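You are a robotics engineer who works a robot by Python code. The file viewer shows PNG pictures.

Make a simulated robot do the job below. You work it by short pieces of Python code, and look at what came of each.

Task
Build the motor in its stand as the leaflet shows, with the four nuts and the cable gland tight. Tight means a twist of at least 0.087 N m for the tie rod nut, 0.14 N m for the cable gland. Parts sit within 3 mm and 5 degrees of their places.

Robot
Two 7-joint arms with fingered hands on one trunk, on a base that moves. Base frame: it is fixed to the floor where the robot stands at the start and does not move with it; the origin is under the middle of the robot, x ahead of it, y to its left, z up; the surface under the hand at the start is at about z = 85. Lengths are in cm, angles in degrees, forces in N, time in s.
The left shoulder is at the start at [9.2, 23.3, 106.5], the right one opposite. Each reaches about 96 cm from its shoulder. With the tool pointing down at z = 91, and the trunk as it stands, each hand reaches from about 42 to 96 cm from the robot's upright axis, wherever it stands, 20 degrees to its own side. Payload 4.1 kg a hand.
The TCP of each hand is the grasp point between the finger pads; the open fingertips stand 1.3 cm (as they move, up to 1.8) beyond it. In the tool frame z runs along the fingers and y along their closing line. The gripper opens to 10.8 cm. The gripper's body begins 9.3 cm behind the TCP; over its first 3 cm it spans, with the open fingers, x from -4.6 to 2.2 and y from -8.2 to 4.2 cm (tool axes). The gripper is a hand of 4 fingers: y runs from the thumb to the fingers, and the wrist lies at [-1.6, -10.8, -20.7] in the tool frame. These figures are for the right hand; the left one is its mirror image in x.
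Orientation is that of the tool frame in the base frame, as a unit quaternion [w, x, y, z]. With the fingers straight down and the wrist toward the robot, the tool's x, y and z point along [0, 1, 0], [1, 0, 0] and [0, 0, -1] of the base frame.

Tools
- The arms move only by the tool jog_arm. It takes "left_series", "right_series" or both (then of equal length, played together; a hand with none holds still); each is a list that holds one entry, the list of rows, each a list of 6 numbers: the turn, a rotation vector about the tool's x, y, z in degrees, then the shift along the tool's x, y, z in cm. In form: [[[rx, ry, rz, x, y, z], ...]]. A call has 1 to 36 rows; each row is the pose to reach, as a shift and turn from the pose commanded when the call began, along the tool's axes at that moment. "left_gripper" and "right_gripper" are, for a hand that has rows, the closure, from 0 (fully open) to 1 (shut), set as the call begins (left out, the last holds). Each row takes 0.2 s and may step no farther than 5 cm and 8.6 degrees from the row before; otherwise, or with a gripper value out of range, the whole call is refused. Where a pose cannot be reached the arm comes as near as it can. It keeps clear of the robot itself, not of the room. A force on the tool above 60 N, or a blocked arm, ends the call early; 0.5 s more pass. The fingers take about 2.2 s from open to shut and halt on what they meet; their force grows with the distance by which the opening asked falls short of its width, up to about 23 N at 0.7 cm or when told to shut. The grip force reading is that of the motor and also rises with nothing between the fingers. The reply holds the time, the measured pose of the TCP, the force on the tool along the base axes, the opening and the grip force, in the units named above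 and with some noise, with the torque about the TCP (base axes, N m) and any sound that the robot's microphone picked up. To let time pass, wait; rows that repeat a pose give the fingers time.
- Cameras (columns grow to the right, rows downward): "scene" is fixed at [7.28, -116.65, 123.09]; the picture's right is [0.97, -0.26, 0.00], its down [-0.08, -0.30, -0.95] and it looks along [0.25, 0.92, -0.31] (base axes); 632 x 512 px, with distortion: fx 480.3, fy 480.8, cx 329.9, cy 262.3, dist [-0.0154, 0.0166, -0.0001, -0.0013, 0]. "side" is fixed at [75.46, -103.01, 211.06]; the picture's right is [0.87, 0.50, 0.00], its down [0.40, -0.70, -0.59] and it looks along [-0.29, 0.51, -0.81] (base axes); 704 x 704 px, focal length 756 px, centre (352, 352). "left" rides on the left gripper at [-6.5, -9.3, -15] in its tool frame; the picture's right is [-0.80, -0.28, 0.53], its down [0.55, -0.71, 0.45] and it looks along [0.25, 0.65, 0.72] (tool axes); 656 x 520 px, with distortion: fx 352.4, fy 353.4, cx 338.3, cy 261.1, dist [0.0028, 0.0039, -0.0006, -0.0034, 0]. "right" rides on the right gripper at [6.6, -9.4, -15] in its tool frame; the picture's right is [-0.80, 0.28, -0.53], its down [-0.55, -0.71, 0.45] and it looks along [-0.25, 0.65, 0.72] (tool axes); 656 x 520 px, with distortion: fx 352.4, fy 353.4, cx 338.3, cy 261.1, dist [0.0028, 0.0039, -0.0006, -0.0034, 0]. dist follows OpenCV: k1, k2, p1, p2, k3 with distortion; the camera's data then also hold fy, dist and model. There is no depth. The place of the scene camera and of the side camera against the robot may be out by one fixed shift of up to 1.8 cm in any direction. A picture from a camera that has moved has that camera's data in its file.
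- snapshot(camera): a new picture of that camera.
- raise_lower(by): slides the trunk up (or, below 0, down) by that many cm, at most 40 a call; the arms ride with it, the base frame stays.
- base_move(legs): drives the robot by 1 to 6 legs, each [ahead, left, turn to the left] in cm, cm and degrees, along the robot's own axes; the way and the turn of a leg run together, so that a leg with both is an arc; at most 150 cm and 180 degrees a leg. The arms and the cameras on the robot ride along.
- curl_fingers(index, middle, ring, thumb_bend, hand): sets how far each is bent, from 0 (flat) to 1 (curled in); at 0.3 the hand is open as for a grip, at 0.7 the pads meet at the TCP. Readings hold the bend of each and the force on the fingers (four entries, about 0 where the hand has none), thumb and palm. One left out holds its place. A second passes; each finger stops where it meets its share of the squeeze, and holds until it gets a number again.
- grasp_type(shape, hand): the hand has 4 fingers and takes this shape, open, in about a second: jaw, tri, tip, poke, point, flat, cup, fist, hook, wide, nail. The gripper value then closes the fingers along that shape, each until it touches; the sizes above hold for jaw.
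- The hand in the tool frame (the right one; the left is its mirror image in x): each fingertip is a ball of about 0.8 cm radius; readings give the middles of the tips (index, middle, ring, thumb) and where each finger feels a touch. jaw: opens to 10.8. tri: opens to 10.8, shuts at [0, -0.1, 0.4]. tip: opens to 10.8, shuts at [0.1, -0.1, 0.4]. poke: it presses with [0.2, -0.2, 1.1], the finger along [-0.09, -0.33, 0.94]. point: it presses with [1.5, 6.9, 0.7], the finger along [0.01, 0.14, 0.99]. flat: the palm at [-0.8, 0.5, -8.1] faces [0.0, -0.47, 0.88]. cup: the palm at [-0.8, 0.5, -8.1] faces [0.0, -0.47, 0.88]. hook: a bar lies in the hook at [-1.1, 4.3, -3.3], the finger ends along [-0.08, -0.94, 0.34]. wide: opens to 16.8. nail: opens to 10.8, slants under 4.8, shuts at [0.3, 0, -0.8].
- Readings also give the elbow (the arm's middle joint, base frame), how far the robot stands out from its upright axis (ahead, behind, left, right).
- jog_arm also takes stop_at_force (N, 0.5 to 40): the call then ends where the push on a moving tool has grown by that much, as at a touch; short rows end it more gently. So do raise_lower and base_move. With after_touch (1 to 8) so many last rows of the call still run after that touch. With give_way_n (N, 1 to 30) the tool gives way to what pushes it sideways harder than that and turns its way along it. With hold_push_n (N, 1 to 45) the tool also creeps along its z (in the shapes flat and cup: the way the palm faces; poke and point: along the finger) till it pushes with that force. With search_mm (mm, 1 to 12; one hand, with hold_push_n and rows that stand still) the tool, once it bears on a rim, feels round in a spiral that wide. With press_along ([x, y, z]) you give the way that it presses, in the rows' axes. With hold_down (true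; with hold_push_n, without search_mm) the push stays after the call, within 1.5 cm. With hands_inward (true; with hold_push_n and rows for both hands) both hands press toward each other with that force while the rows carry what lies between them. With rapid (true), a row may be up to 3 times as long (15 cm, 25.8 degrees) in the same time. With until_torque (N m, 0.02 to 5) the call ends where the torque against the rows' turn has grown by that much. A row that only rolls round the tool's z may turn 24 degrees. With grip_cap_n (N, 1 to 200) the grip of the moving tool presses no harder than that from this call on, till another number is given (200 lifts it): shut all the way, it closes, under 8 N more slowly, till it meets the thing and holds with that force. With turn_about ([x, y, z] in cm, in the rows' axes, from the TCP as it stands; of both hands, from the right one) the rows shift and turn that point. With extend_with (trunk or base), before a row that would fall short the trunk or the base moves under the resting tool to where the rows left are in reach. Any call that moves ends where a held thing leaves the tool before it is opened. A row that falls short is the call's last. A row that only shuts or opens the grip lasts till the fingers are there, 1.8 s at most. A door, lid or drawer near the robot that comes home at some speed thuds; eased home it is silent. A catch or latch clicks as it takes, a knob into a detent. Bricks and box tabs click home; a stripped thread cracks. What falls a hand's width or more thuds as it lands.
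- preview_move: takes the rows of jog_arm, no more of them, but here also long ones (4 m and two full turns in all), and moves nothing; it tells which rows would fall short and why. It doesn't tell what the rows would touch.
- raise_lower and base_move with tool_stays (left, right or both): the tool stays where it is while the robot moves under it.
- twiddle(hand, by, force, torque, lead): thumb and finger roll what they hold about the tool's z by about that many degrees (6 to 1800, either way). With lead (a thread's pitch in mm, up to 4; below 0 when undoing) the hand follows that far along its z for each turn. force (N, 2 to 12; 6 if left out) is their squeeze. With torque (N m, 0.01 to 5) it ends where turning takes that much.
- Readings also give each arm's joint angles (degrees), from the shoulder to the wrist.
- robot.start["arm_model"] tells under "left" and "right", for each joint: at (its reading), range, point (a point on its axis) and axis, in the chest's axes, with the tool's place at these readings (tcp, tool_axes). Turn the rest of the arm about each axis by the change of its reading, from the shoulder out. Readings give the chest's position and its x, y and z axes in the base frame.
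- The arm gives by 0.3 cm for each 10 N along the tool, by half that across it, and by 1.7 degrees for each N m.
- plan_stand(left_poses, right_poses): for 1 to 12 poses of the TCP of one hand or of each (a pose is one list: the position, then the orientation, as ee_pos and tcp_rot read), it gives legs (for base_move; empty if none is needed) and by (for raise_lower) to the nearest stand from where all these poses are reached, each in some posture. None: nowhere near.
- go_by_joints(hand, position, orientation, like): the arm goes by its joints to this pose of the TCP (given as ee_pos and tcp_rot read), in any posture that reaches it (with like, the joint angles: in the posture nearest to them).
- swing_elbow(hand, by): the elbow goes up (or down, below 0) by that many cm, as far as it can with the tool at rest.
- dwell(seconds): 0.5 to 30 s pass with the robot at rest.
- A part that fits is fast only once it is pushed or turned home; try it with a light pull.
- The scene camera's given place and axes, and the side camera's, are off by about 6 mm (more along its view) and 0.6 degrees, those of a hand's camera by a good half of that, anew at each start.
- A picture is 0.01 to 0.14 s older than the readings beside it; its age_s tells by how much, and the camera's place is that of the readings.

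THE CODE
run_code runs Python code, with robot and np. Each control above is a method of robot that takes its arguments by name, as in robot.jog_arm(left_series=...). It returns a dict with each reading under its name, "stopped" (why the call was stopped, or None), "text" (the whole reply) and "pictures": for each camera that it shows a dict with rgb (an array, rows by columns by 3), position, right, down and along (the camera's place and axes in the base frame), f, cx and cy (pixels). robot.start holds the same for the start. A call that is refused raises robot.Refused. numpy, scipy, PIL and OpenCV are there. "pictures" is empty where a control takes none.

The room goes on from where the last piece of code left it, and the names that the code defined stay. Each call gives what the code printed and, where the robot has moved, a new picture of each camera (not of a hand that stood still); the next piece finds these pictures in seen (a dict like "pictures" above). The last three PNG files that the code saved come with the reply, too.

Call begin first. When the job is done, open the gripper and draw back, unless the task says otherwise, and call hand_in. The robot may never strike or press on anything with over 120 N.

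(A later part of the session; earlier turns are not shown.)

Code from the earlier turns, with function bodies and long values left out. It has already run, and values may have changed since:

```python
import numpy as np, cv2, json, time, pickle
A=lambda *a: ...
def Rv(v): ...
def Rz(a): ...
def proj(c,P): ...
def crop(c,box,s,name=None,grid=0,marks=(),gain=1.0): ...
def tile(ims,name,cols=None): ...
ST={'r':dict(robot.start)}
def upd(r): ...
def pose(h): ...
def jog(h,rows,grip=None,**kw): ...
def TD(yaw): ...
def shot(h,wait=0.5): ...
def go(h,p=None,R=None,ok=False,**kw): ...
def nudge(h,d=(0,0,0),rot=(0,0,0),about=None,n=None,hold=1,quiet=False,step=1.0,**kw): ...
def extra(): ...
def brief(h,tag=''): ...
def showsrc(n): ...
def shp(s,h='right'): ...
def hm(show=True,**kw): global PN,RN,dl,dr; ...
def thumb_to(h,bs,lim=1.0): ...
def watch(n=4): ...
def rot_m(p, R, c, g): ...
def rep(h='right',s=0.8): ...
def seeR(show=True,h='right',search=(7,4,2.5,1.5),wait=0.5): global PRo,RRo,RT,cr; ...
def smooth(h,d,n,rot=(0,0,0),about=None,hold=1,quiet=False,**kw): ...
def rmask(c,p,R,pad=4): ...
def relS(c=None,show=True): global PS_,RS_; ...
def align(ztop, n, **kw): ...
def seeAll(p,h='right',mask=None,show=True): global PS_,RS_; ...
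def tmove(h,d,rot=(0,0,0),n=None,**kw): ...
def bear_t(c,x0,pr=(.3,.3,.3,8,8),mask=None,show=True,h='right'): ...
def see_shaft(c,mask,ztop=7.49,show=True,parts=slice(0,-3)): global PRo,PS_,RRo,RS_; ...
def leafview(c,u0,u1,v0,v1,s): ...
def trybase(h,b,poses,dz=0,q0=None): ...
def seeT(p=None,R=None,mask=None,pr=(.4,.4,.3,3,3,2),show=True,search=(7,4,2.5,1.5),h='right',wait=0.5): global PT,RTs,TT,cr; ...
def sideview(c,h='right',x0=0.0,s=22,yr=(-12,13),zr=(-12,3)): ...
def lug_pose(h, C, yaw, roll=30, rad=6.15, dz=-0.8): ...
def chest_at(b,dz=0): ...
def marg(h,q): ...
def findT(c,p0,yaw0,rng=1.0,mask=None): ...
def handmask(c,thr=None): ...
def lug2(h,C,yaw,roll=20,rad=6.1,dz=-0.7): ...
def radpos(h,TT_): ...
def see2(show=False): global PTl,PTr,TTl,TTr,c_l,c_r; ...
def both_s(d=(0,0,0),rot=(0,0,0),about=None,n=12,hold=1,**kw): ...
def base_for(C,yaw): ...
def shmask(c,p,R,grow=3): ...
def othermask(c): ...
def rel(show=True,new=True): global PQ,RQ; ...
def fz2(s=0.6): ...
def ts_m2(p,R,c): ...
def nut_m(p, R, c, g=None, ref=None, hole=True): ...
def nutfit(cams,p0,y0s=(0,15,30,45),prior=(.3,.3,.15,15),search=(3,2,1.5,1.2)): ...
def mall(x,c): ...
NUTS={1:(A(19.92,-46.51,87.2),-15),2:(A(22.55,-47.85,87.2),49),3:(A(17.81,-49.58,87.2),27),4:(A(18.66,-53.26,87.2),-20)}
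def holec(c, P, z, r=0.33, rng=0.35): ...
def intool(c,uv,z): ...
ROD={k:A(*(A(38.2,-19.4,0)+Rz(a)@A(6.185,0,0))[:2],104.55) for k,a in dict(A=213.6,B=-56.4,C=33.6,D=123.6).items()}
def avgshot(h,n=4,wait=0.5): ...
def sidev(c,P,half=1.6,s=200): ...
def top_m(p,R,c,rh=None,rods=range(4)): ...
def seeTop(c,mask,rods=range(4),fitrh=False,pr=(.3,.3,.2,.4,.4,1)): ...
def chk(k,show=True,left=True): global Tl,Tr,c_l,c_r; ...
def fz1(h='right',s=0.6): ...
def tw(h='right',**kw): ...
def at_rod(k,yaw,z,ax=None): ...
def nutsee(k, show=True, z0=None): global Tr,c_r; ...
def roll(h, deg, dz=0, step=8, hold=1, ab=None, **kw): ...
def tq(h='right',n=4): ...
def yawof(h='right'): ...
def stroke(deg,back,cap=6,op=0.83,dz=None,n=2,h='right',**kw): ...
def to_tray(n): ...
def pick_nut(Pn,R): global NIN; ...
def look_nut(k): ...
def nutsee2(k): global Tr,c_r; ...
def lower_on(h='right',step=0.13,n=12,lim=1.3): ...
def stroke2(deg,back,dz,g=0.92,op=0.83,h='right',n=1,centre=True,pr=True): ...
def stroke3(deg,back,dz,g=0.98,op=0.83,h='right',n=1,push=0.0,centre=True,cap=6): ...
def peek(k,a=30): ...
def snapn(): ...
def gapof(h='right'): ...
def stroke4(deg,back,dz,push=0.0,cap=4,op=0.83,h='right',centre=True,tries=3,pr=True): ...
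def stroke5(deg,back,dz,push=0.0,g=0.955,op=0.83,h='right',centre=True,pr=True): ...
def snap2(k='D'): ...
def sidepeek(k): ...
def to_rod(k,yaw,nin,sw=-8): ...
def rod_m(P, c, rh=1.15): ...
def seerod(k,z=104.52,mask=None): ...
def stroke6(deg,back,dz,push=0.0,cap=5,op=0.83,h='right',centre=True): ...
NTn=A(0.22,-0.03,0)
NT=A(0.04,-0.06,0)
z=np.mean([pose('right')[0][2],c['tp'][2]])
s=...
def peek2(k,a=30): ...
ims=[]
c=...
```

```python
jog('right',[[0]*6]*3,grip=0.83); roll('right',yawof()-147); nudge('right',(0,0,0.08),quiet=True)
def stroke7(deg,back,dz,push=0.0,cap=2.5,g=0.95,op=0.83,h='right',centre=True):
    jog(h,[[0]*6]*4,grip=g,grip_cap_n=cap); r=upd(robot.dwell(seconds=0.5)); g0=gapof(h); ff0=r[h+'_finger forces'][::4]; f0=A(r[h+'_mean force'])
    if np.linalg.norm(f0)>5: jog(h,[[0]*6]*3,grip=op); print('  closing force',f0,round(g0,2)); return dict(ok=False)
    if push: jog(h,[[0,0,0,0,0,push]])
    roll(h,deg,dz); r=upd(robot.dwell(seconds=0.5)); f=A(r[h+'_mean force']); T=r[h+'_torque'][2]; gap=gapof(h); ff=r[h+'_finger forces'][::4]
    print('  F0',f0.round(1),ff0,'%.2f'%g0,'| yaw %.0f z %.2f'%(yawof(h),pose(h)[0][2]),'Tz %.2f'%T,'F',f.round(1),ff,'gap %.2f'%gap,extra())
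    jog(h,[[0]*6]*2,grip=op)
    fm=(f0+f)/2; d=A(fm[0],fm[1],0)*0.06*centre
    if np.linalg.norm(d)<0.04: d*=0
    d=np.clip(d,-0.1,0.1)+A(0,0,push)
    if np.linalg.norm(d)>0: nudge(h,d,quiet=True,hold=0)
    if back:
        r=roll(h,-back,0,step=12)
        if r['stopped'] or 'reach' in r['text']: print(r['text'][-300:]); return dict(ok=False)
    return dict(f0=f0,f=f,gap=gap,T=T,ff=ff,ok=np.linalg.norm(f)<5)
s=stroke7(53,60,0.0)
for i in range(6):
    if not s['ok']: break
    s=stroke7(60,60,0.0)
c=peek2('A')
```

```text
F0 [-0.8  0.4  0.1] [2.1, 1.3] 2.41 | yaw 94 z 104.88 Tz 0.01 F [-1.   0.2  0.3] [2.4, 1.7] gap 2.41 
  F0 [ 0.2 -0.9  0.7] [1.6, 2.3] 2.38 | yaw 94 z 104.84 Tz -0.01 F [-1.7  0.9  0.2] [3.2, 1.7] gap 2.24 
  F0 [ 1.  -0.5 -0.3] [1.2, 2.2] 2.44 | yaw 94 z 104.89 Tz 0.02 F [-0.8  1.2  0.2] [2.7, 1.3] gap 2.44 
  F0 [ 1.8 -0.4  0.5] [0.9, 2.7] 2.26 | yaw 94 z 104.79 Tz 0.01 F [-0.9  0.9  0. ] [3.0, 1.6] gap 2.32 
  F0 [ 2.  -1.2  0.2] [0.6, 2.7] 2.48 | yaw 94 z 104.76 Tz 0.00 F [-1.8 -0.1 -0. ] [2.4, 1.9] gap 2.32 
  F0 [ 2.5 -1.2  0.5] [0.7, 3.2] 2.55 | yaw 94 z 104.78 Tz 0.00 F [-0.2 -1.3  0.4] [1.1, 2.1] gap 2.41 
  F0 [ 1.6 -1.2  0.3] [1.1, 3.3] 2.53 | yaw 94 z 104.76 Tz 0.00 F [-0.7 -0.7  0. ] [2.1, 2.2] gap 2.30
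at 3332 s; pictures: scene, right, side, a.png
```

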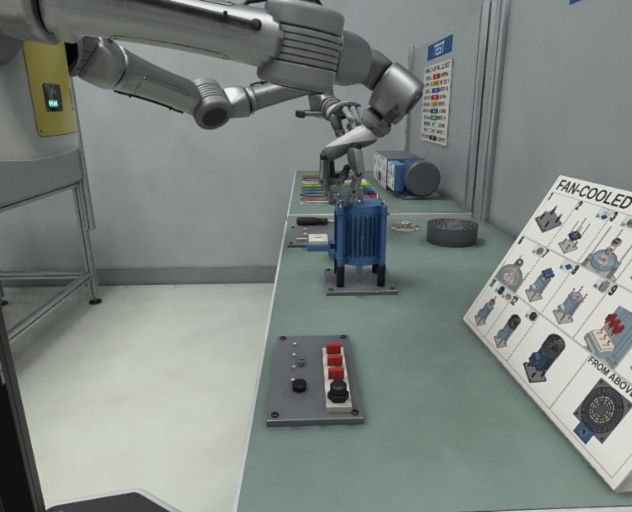

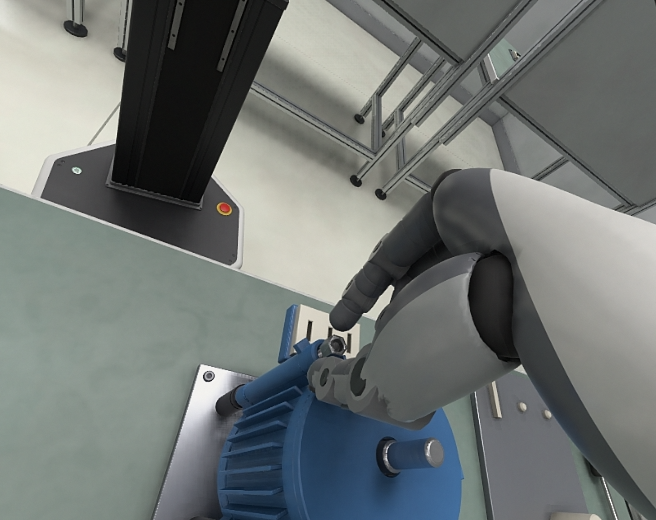

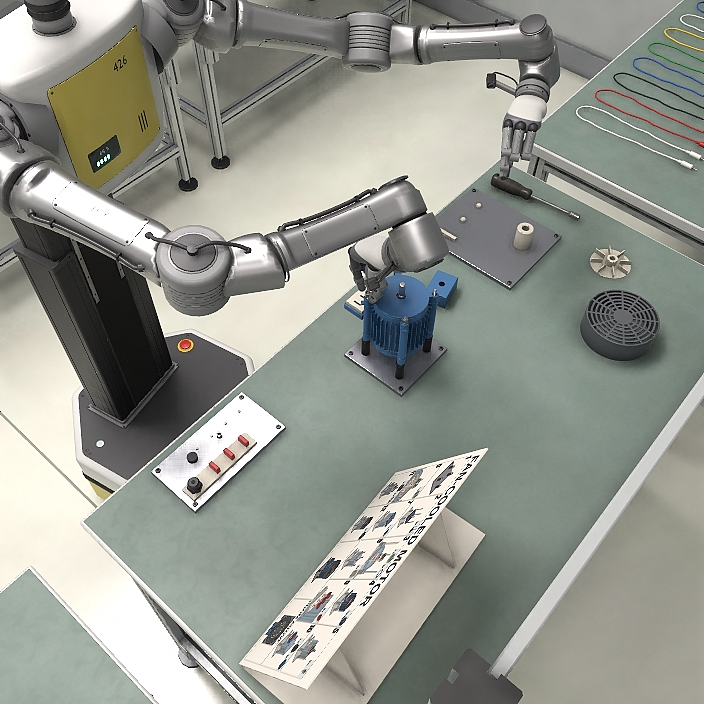

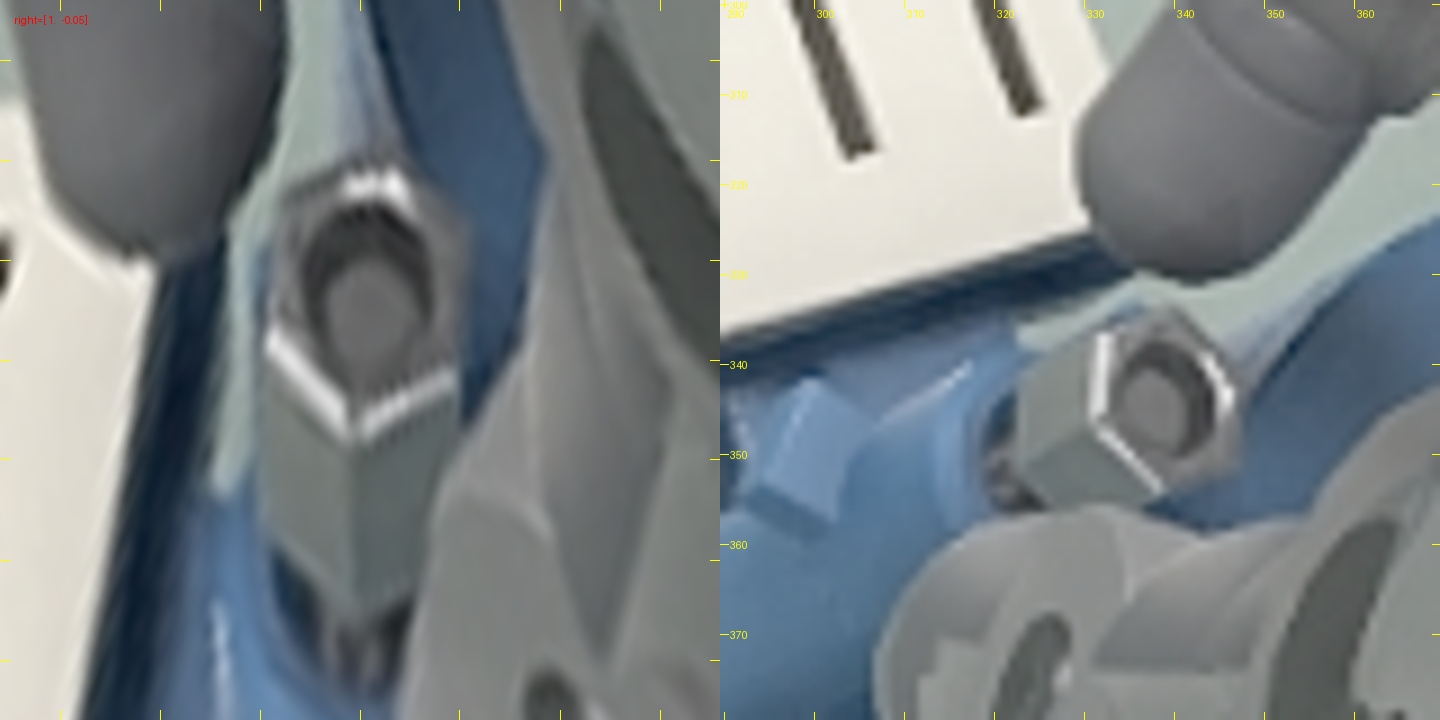

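```python
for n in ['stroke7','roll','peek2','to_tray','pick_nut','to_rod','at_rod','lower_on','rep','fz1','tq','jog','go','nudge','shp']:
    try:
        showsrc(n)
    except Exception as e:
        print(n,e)
print(brief() if callable(brief) else '')
```

```text
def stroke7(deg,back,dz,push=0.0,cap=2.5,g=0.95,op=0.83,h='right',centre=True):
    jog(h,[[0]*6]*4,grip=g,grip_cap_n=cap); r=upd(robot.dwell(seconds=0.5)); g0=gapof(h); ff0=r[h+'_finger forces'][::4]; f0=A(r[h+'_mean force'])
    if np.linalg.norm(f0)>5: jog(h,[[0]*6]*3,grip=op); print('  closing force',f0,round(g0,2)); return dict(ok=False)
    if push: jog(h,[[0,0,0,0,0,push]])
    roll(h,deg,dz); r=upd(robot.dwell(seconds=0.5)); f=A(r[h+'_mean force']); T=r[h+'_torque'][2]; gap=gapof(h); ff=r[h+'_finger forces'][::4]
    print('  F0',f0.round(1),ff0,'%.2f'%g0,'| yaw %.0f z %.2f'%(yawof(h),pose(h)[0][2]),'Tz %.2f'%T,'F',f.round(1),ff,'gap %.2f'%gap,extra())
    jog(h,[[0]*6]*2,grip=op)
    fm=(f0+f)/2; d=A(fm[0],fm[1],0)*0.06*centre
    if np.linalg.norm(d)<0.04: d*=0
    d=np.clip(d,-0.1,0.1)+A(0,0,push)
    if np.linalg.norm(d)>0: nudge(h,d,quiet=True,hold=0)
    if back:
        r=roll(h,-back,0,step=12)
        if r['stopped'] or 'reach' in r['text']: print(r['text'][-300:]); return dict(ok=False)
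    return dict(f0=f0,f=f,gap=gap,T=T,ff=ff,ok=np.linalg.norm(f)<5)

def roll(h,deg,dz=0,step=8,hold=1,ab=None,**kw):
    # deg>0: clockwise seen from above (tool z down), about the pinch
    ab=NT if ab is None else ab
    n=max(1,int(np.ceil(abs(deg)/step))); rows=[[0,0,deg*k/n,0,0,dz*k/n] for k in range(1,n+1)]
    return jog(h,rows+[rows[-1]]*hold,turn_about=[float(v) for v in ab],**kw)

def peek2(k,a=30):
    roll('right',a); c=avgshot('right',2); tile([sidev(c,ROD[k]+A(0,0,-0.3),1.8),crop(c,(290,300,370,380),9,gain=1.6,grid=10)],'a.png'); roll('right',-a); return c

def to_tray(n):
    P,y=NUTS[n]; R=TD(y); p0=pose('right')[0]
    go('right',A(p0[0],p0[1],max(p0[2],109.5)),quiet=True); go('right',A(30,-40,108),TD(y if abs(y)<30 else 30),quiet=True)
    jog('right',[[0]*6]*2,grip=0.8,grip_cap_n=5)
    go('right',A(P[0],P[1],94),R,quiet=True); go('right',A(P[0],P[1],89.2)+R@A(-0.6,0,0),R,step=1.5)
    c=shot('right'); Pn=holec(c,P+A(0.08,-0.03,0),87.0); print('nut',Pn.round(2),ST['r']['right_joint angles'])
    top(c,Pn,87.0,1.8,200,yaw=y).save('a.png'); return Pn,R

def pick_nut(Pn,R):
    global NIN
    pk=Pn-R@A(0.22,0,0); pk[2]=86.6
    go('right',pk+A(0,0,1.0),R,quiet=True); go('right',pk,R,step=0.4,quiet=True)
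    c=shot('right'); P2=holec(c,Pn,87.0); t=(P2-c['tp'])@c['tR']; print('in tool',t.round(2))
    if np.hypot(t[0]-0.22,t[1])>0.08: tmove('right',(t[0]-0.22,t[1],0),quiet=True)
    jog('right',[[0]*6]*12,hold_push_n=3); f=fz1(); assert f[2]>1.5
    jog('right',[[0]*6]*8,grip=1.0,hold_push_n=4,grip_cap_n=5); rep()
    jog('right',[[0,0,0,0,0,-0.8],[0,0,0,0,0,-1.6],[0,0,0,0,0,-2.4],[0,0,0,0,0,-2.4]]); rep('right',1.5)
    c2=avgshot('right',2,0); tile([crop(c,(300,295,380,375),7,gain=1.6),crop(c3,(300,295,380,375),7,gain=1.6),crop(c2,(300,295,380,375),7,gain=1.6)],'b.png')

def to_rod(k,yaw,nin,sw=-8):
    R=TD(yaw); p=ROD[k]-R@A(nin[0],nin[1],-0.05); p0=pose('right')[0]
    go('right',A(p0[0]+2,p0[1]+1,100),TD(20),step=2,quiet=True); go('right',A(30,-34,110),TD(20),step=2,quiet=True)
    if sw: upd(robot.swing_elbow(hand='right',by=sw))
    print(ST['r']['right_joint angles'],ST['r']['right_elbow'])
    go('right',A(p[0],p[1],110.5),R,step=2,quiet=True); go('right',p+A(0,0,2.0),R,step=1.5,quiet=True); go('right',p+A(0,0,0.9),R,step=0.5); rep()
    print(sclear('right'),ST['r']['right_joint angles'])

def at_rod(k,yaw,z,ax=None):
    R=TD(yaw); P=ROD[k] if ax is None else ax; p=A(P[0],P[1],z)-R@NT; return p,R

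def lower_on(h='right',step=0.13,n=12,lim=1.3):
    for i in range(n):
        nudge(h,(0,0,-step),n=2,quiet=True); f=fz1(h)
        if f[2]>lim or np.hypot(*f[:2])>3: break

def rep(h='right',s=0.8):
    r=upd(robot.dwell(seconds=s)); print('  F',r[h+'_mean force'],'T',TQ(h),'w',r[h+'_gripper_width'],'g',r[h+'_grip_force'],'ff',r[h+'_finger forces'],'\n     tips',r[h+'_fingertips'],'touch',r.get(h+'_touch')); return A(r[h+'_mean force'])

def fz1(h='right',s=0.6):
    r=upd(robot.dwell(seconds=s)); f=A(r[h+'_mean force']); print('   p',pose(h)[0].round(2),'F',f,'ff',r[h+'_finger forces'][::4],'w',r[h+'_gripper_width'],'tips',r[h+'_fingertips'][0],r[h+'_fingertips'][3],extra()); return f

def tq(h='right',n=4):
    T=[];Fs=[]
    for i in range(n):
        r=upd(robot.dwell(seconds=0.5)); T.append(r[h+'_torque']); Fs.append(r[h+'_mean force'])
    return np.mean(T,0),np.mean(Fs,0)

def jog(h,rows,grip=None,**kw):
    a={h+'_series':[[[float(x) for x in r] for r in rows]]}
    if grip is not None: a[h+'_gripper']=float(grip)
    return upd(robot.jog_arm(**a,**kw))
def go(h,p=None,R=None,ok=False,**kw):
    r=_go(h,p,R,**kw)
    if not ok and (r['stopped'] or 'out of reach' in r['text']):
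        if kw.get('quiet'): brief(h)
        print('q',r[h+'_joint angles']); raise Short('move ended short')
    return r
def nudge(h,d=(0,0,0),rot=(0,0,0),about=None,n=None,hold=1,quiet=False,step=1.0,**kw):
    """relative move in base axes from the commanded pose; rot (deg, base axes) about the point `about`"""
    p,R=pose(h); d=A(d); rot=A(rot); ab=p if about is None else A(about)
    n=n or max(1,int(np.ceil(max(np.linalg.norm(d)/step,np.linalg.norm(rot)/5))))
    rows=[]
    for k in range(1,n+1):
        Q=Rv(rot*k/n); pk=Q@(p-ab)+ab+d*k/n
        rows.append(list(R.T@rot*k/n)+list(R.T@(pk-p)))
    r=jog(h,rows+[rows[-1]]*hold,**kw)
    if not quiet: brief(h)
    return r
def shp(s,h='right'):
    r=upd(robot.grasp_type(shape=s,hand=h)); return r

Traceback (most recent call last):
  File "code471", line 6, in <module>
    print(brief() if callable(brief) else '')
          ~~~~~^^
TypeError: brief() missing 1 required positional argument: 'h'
at 3332 s; pictures: none, as the robot has not moved
```

```python
brief('right'); print(yawof('right'), NT)
for i in range(6):
    o=stroke7(60,60,0.0,push=0.08,cap=3.0)
    if not o['ok']: break
c=peek2('A')
```

```text
[r] t=3332 p=[ 32.9  -22.73 104.76] yaw=153.9 tilt=0.3 F=[ 0.4  0.5 -0.4] T=[0.01 0.01 0.03] w=1.72 g=0.0 ff=[0.1, 0.0, 0.0, 0.0, 0.1, 0.0]  
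153.8526550475208 [ 0.04 -0.06  0.  ]
  F0 [ 1.9 -0.5 -0.2] [1.4, 3.4] 2.36 | yaw 94 z 104.85 Tz -0.03 F [-2.4  0.3 -0.4] [2.9, 2.3] gap 2.21 
  F0 [ 0.1 -0.2 -0.5] [2.6, 2.4] 2.42 | yaw 94 z 104.65 Tz -0.01 F [-3.1  1.6  0.1] [4.3, 2.0] gap 2.27 
  F0 [ 1.6 -0.6  0.3] [1.2, 2.9] 2.37 | yaw 94 z 104.74 Tz 0.02 F [-1.4  0.7 -0. ] [3.5, 1.7] gap 2.19 
  F0 [ 1.5 -0.5 -0.4] [0.9, 2.7] 2.32 | yaw 94 z 104.63 Tz 0.03 F [-0.4  1.2 -0.1] [2.5, 1.1] gap 2.39 
  F0 [ 1.3 -0.6  0.6] [0.4, 2.6] 2.41 | yaw 94 z 104.80 Tz 0.01 F [-0.7  0.2  0.2] [2.2, 1.7] gap 2.30 
  F0 [ 1.  -0.3  0.4] [1.5, 2.4] 2.33 | yaw 94 z 104.69 Tz 0.05 F [-2.3  1.  -0.1] [3.6, 1.1] gap 2.19
at 3391 s; pictures: scene, side, a.png
```

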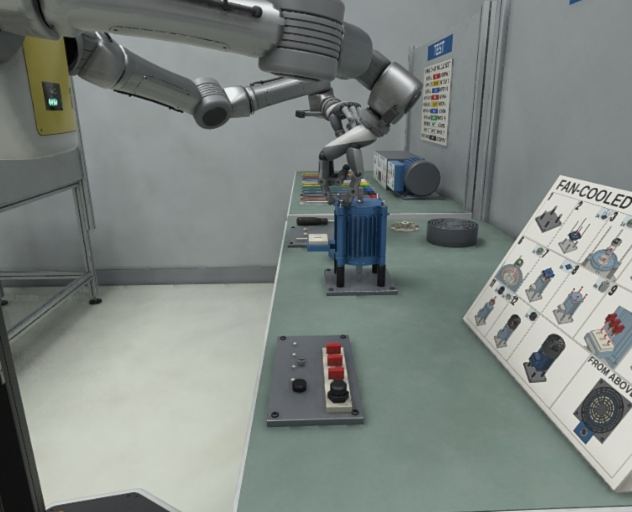

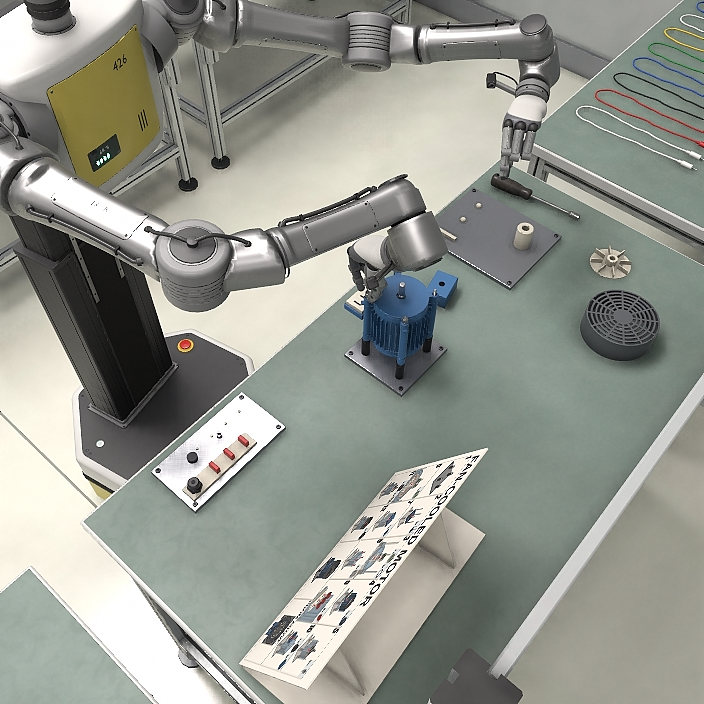

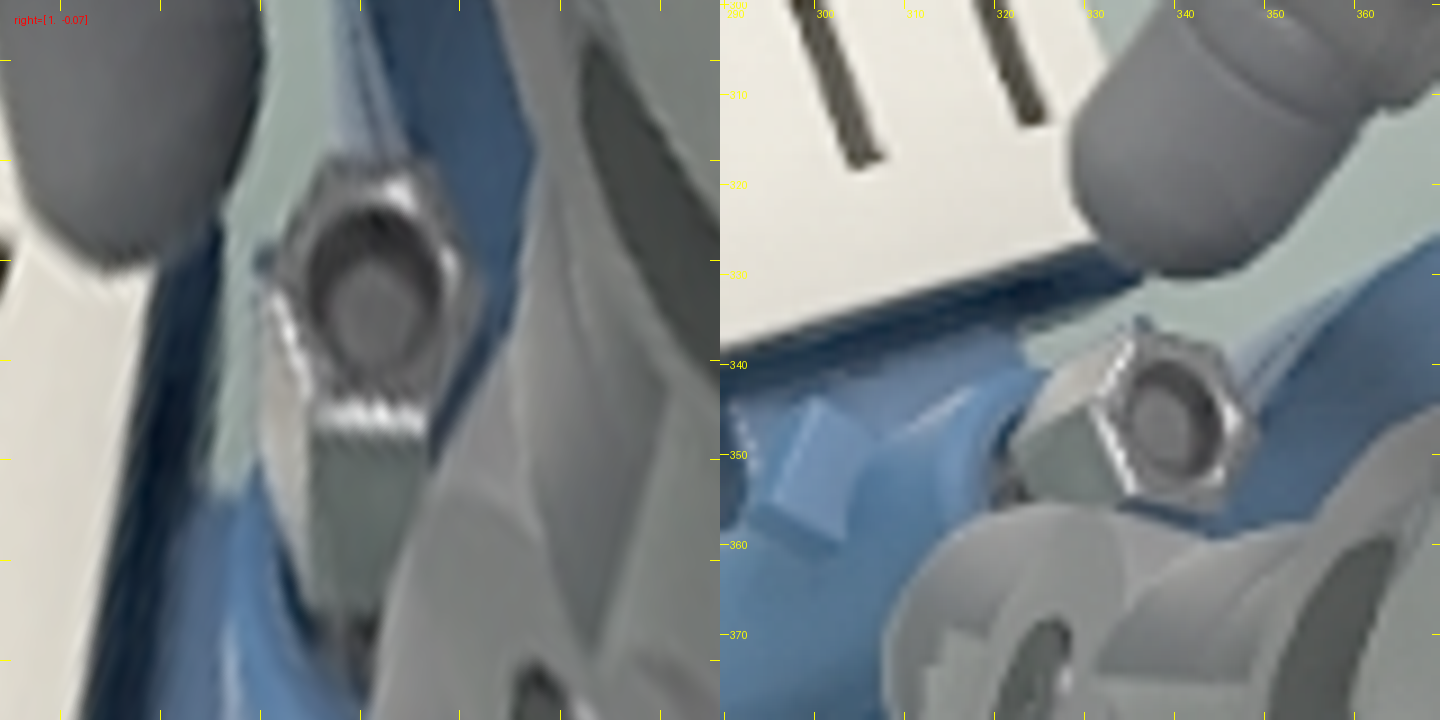

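```python
import time
jog('right',[[0]*6]*3,grip=0.78)
nudge('right',(0,0,3),step=0.5,quiet=True); nudge('right',(0,0,3),step=1.5)
p,R=pose('left'); print(p,ST['r']['left_joint angles'])
go('left',A(32,18,116),R,step=2)
p=pose('right')[0]
go('right',A(30,-30,111),TD(90),step=2); print(ST['r']['right_joint angles'],ST['r']['right_elbow'])
shp('nail'); NT=NTn.copy() if hasattr(NTn,'copy') else NTn; print(NT, NUTS)
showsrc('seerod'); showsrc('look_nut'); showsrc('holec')
```

```text
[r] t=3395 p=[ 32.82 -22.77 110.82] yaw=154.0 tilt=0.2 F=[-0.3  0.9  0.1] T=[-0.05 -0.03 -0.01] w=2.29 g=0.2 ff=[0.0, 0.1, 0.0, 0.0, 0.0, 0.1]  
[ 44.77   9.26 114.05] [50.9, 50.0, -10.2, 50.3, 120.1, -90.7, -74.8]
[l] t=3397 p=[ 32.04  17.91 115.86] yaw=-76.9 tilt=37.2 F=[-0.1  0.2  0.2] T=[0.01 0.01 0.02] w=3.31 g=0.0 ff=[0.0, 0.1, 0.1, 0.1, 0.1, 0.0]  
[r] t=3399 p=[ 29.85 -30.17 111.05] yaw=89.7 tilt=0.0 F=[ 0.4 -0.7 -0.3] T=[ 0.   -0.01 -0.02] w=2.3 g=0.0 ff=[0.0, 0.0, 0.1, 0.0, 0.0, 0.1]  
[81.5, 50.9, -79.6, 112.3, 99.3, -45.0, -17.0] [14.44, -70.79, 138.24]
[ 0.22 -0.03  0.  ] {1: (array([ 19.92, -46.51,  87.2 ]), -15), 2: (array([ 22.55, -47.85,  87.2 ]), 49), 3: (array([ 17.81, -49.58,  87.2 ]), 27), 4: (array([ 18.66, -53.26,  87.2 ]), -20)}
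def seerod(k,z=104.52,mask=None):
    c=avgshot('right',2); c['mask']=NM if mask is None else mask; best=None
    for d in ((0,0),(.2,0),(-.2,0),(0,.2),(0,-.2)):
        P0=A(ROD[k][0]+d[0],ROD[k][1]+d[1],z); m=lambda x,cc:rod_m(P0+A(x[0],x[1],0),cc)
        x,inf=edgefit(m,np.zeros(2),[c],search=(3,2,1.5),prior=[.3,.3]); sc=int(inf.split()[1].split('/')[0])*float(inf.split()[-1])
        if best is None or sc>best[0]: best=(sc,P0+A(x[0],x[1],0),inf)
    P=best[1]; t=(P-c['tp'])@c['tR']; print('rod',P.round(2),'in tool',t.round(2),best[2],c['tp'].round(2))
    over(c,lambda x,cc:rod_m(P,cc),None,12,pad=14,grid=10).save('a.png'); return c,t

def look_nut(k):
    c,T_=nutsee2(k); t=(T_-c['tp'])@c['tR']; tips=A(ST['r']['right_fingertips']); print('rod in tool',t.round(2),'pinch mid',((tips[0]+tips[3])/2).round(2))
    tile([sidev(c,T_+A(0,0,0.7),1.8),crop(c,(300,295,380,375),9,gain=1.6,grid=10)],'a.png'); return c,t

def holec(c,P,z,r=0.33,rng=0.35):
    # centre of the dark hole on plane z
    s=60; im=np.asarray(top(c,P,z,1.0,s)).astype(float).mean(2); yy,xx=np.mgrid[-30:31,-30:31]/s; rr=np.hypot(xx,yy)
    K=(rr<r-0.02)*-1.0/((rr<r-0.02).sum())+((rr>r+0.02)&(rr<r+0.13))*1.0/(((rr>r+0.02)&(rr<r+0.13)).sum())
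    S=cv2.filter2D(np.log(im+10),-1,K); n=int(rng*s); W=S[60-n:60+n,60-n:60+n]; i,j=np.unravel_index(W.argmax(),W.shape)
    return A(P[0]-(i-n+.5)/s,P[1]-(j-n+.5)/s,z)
at 3400 s; pictures: scene, right, left, side
```

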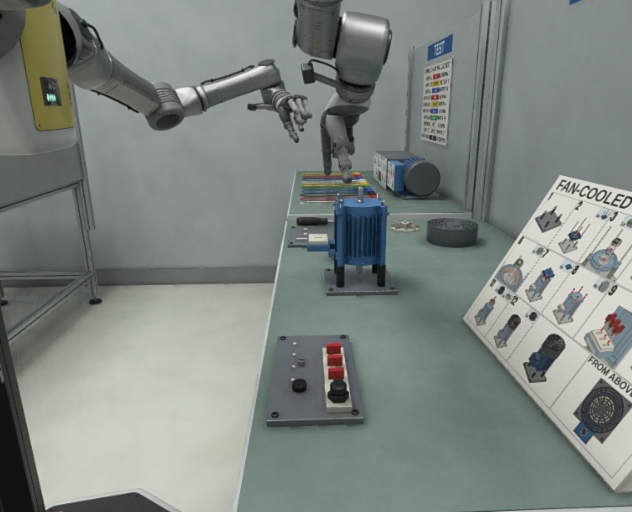

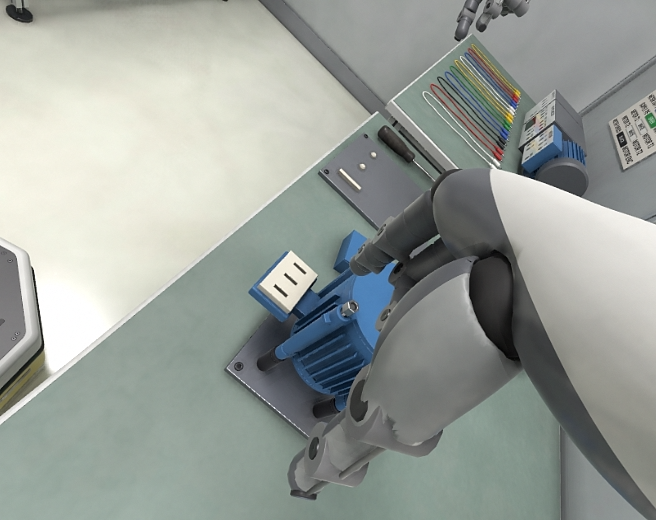

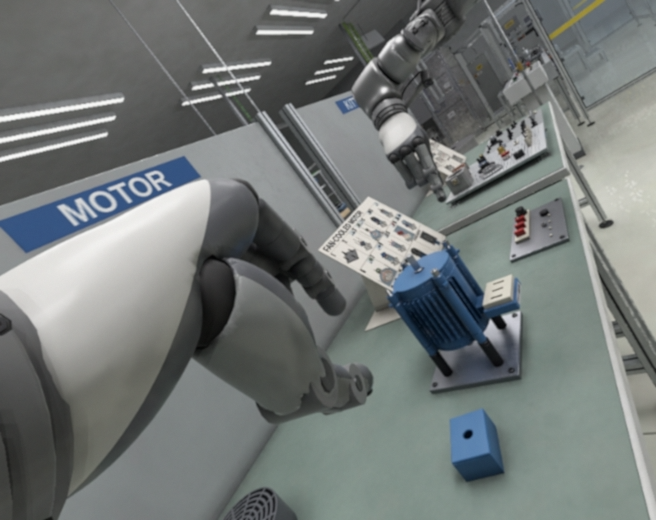

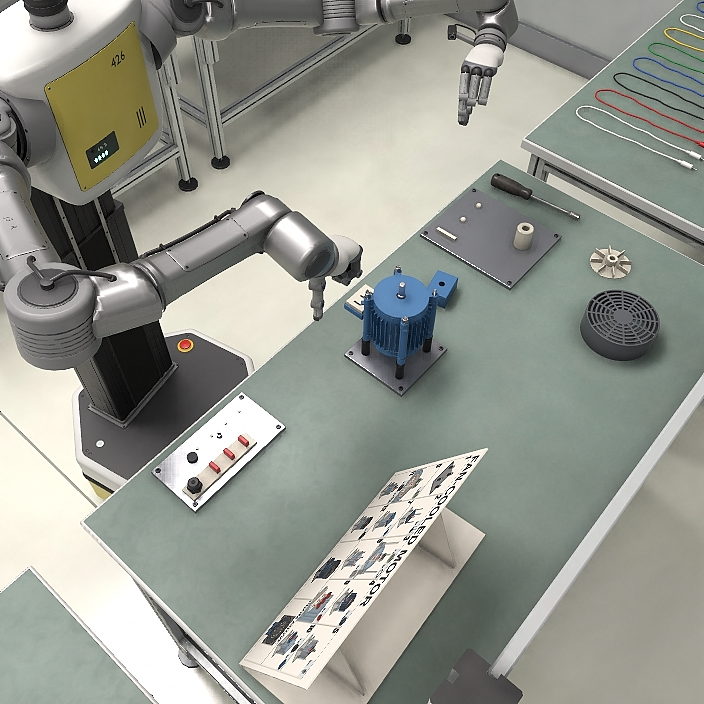

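```python
Pn,R=to_tray(4)
```

```text
[r] t=3410 p=[ 18.34 -53.67  89.34] yaw=-20.0 tilt=0.1 F=[ 0.2  0.4 -0.1] T=[ 0.   -0.01  0.  ] w=2.16 g=0.0 ff=[0.0, 0.0, 0.0, 0.0, 0.0, 0.0]  
nut [ 18.68 -53.28  87.  ] [40.1, 62.4, -93.2, 130.2, 2.9, -82.5, 118.0]
at 3410 s; pictures: scene, right, side, a.png
```

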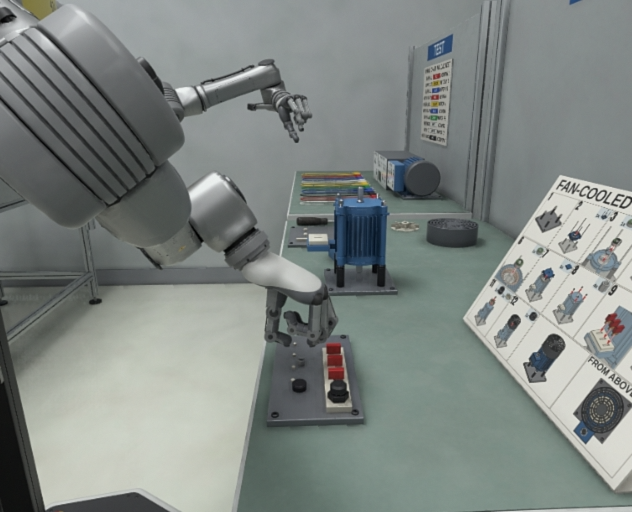

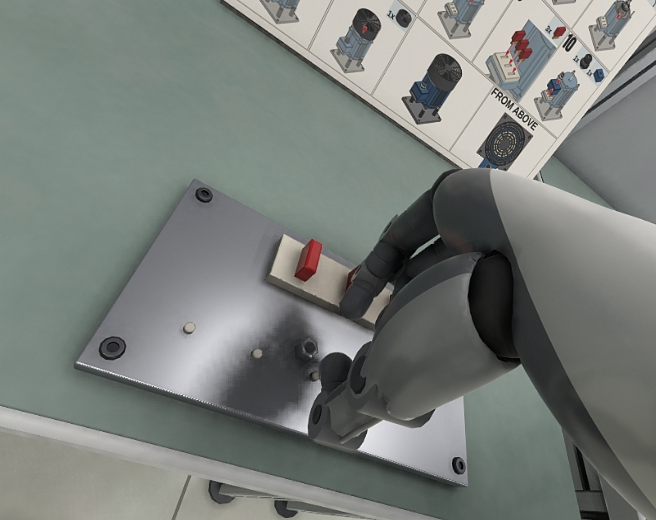

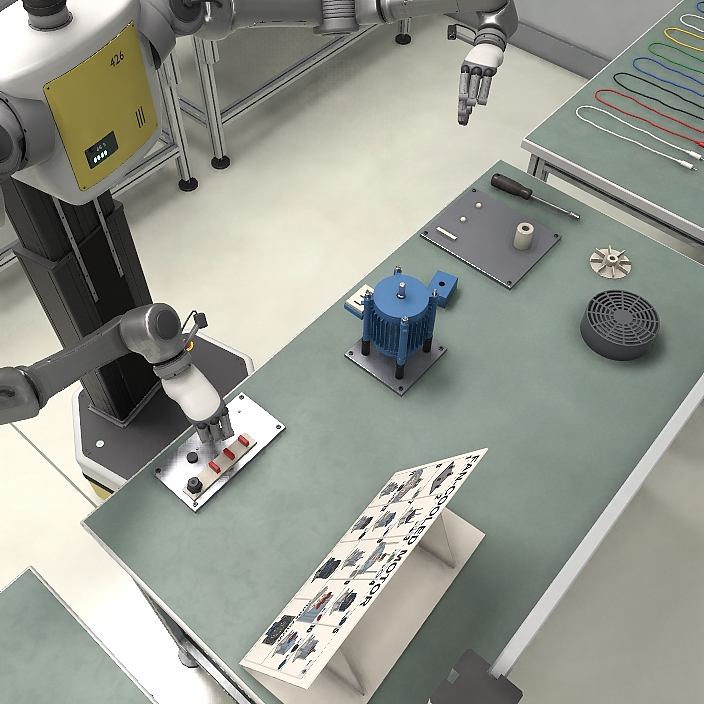

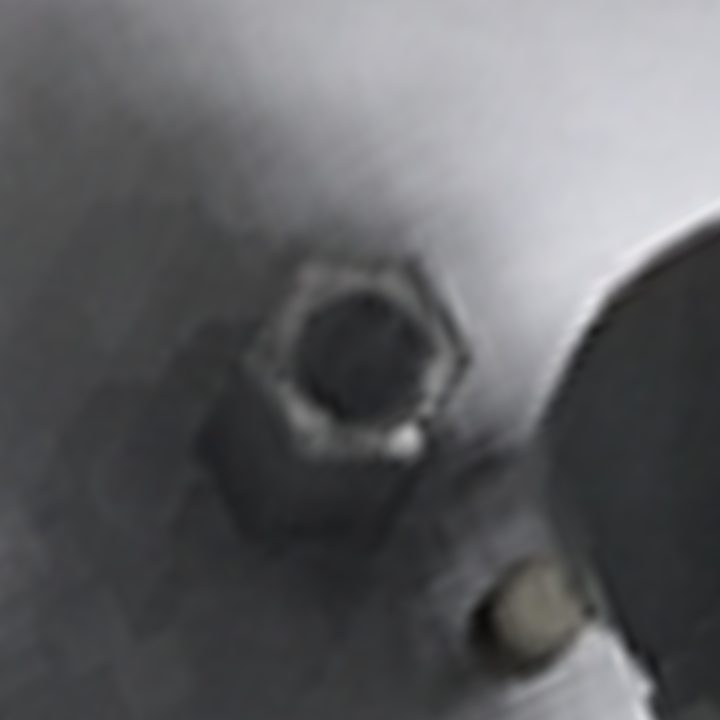

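```python
pick_nut(Pn,R)
```

```text
in tool [ 0.14  0.02 -0.36]
   p [ 18.53 -53.41  86.19] F [-1.35  0.75  3.11] ff [3.9, 0.0] w 2.13 tips [0.18, 1.8, -0.67] [0.04, -1.91, -0.93] 
  F [0.81, -0.49, 3.61] T [ 0.04 -0.04 -0.04] w 0.89 g 4.5 ff [7.9, 0.1, 0.1, 0.0, 4.3, 0.0] 
     tips [[0.31, 1.13, -0.74], [-0.96, -0.33, -6.21], [-2.74, -0.43, -6.9], [0.22, -1.1, -0.96]] touch [[0.56, 0.62, -0.4], None, None, [0.15, -0.49, -0.96]]
  F [-0.05, 0.11, -0.23] T [-0.02 -0.02 -0.03] w 0.76 g 4.6 ff [4.1, 0.1, 0.1, 0.0, 4.0, 0.0] 
     tips [[0.31, 1.13, -0.74], [-0.96, -0.33, -6.21], [-2.74, -0.43, -6.9], [0.11, -1.06, -0.89]] touch [[0.21, 0.62, -0.78], None, None, [0.26, -0.4, -0.91]]
at 3424 s; pictures: scene, right, side, b.png
```

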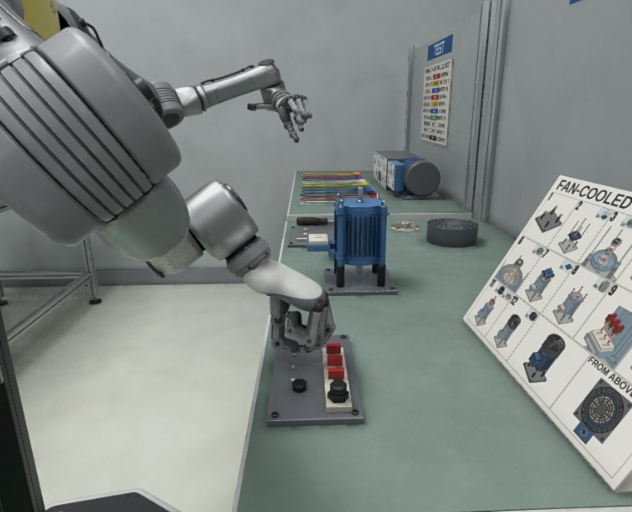

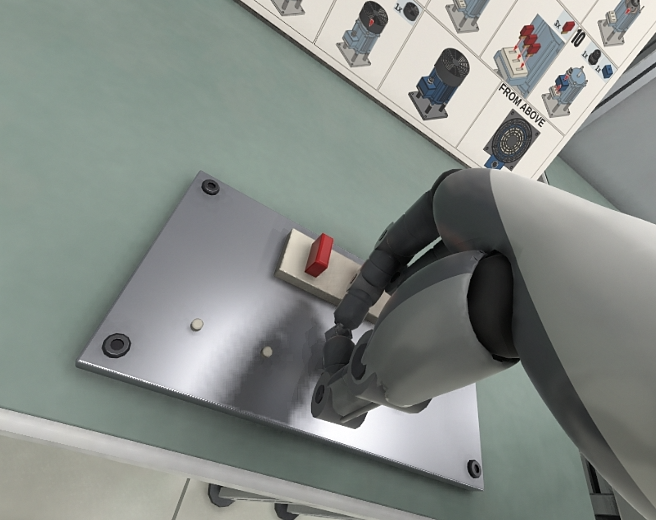

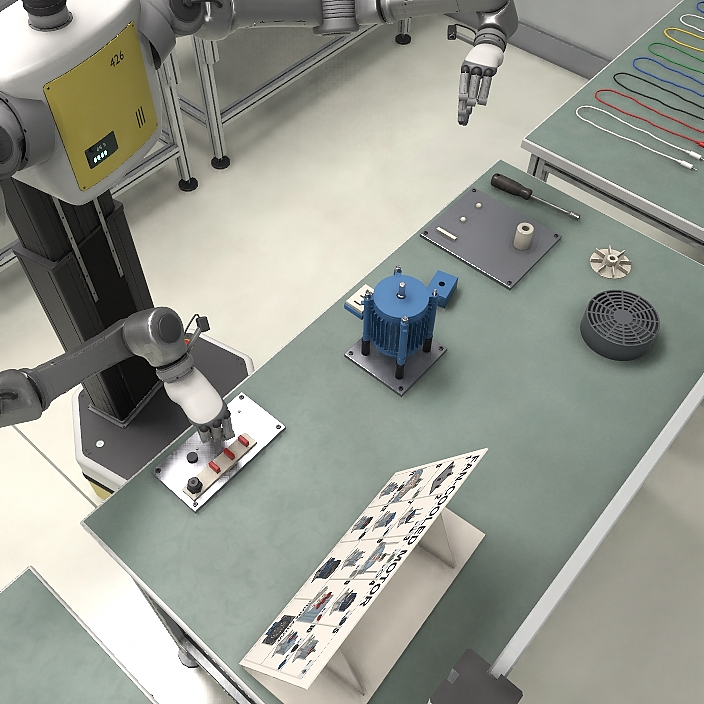

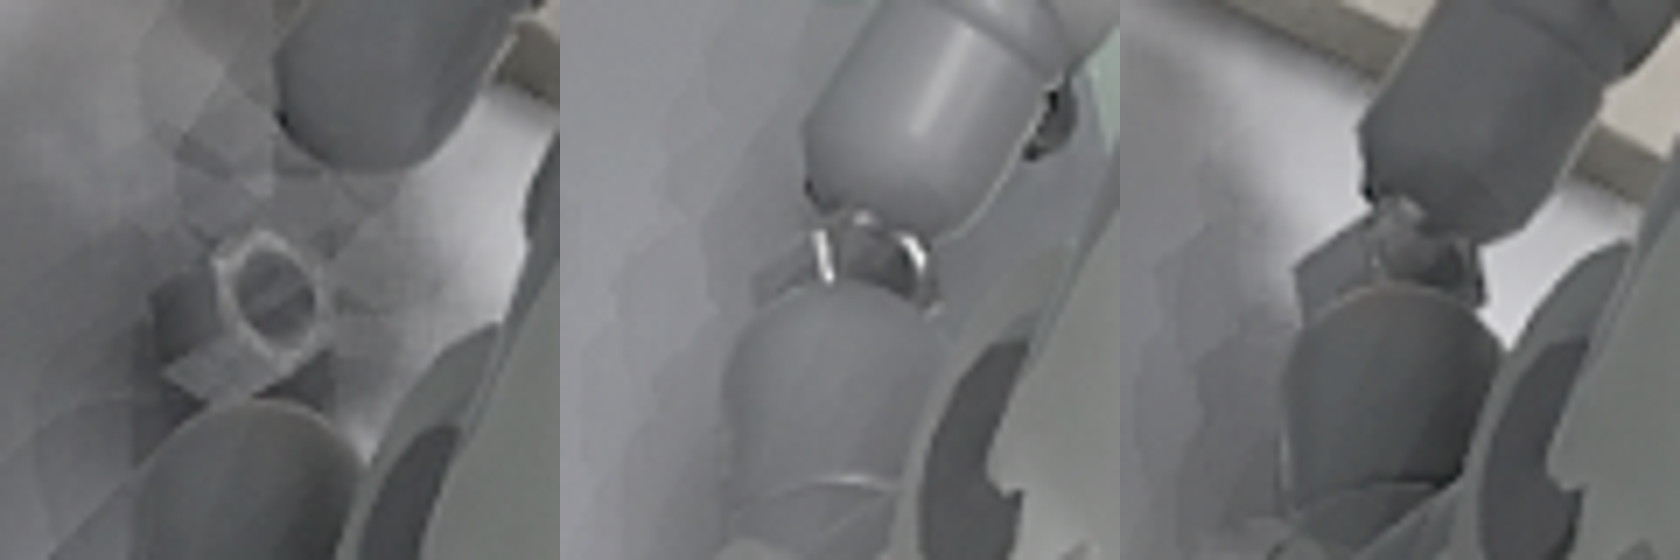

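```python
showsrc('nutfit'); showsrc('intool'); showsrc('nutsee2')
c=avgshot('right',3,0)
crop(c,(305,305,365,365),14,gain=2.0,grid=10).save('a.png')
```

```text
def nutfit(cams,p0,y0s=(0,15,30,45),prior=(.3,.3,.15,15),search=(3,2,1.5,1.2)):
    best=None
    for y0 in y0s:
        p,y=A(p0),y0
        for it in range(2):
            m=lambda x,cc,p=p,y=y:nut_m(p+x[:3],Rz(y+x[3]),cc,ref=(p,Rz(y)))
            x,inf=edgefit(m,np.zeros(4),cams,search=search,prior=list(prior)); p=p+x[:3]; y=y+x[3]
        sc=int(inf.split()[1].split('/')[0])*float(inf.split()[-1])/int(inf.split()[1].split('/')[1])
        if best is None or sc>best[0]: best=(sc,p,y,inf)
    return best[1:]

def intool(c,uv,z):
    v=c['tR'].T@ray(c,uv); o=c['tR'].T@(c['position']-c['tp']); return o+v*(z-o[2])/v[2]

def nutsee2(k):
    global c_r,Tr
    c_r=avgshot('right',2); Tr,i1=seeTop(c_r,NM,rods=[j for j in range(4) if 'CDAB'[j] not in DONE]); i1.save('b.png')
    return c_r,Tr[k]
at 3424 s; pictures: a.png
```

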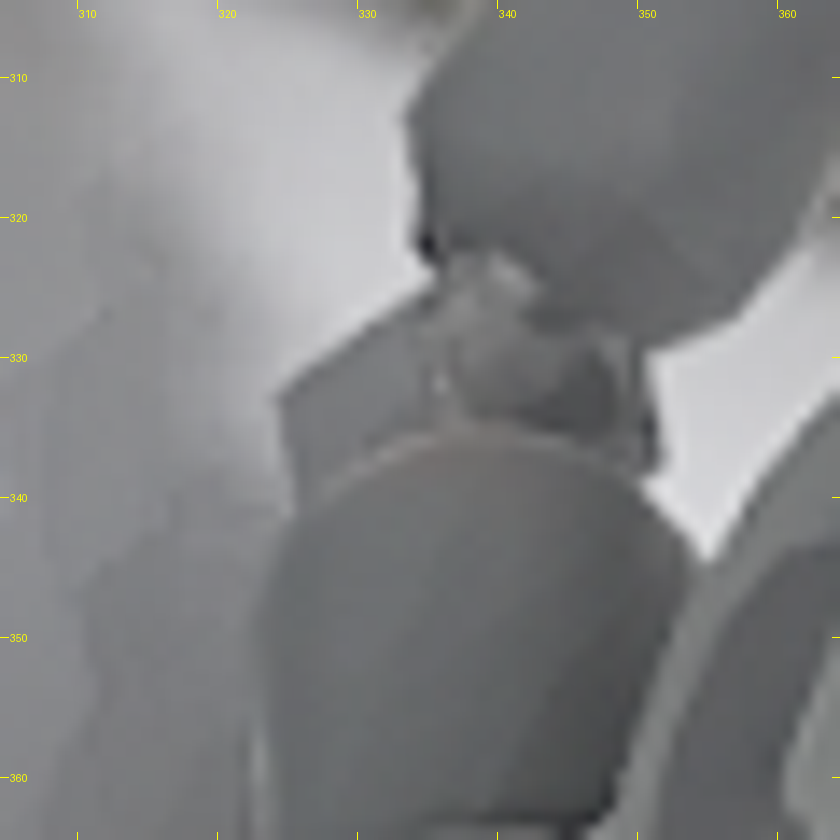

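```python
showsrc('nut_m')
from scipy.optimize import least_squares
def hexpts(x):
    # tool frame: bottom centre x[:3], yaw x[3], tilt x[4:6]
    Q=Rv(A(x[4],x[5],0))@Rz(x[3]); r=0.55
    T=[A(x[:3])+Q@A(r*np.cos(np.radians(60*i)),r*np.sin(np.radians(60*i)),-0.9) for i in range(6)]
    B=[A(x[:3])+Q@A(r*np.cos(np.radians(60*i)),r*np.sin(np.radians(60*i)),0) for i in range(6)]
    return T,B
def tproj(c,p): return proj(c,c['tp']+c['tR']@A(p))
T,B=hexpts([0.2,0.03,-0.05,0,0,0])
for i in range(6): print(i,np.round(tproj(c,T[i]),1),np.round(tproj(c,B[i]),1))
```

```text
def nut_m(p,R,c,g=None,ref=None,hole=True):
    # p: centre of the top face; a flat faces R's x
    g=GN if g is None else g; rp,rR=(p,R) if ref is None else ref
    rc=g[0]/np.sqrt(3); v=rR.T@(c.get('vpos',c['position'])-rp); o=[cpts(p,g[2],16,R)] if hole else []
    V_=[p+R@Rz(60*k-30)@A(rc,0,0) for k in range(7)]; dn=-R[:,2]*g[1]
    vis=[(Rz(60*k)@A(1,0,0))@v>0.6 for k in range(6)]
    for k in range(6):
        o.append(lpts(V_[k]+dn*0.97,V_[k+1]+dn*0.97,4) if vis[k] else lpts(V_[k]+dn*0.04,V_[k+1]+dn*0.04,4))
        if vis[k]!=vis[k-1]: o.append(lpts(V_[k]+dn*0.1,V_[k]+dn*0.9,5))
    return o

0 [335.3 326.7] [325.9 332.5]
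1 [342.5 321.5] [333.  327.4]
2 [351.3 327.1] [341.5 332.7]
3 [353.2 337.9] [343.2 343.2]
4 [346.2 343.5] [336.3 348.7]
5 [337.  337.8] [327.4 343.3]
at 3424 s; pictures: none, as the robot has not moved
```

```python
DONE='BDA'; nin=(0.22,0.02)
to_rod('C',80,nin)
c,t=seerod('C')
```

```text
[66.3, 50.0, -72.9, 129.5, 40.0, -77.3, 76.4] [12.31, -72.82, 129.03]
[r] t=3436 p=[ 43.72 -16.01 105.32] yaw=79.6 tilt=0.4 F=[-0.1  0.9  0.5] T=[ 0.01 -0.03  0.  ] w=0.76 g=4.6 ff=[3.9, 0.1, 0.0, 0.1, 4.0, 0.0]  
  F [0.23, -0.24, 0.12] T [ 0.    0.02 -0.02] w 0.74 g 5.2 ff [4.3, 0.1, 0.0, 0.0, 4.1, 0.1] 
     tips [[0.31, 1.13, -0.74], [-0.96, -0.33, -6.21], [-2.74, -0.43, -6.9], [0.11, -1.06, -0.89]] touch [[0.32, 0.45, -0.76], None, None, [0.15, -0.54, -0.8]]
{'rotor': 50.4, 'rods': 12.1, 'leaf': 27.6, 'lid': 33.8, 'bench': 32.4} [79.1, 19.5, -71.1, 67.7, 94.1, -51.8, -22.3]
rod [ 43.27 -15.77 104.52] in tool [0.4  0.29 0.77] used 21/28 med 0.47px in 0.62 [ 43.62 -16.13 105.29]
at 3437 s; pictures: scene, right, side, a.png
```

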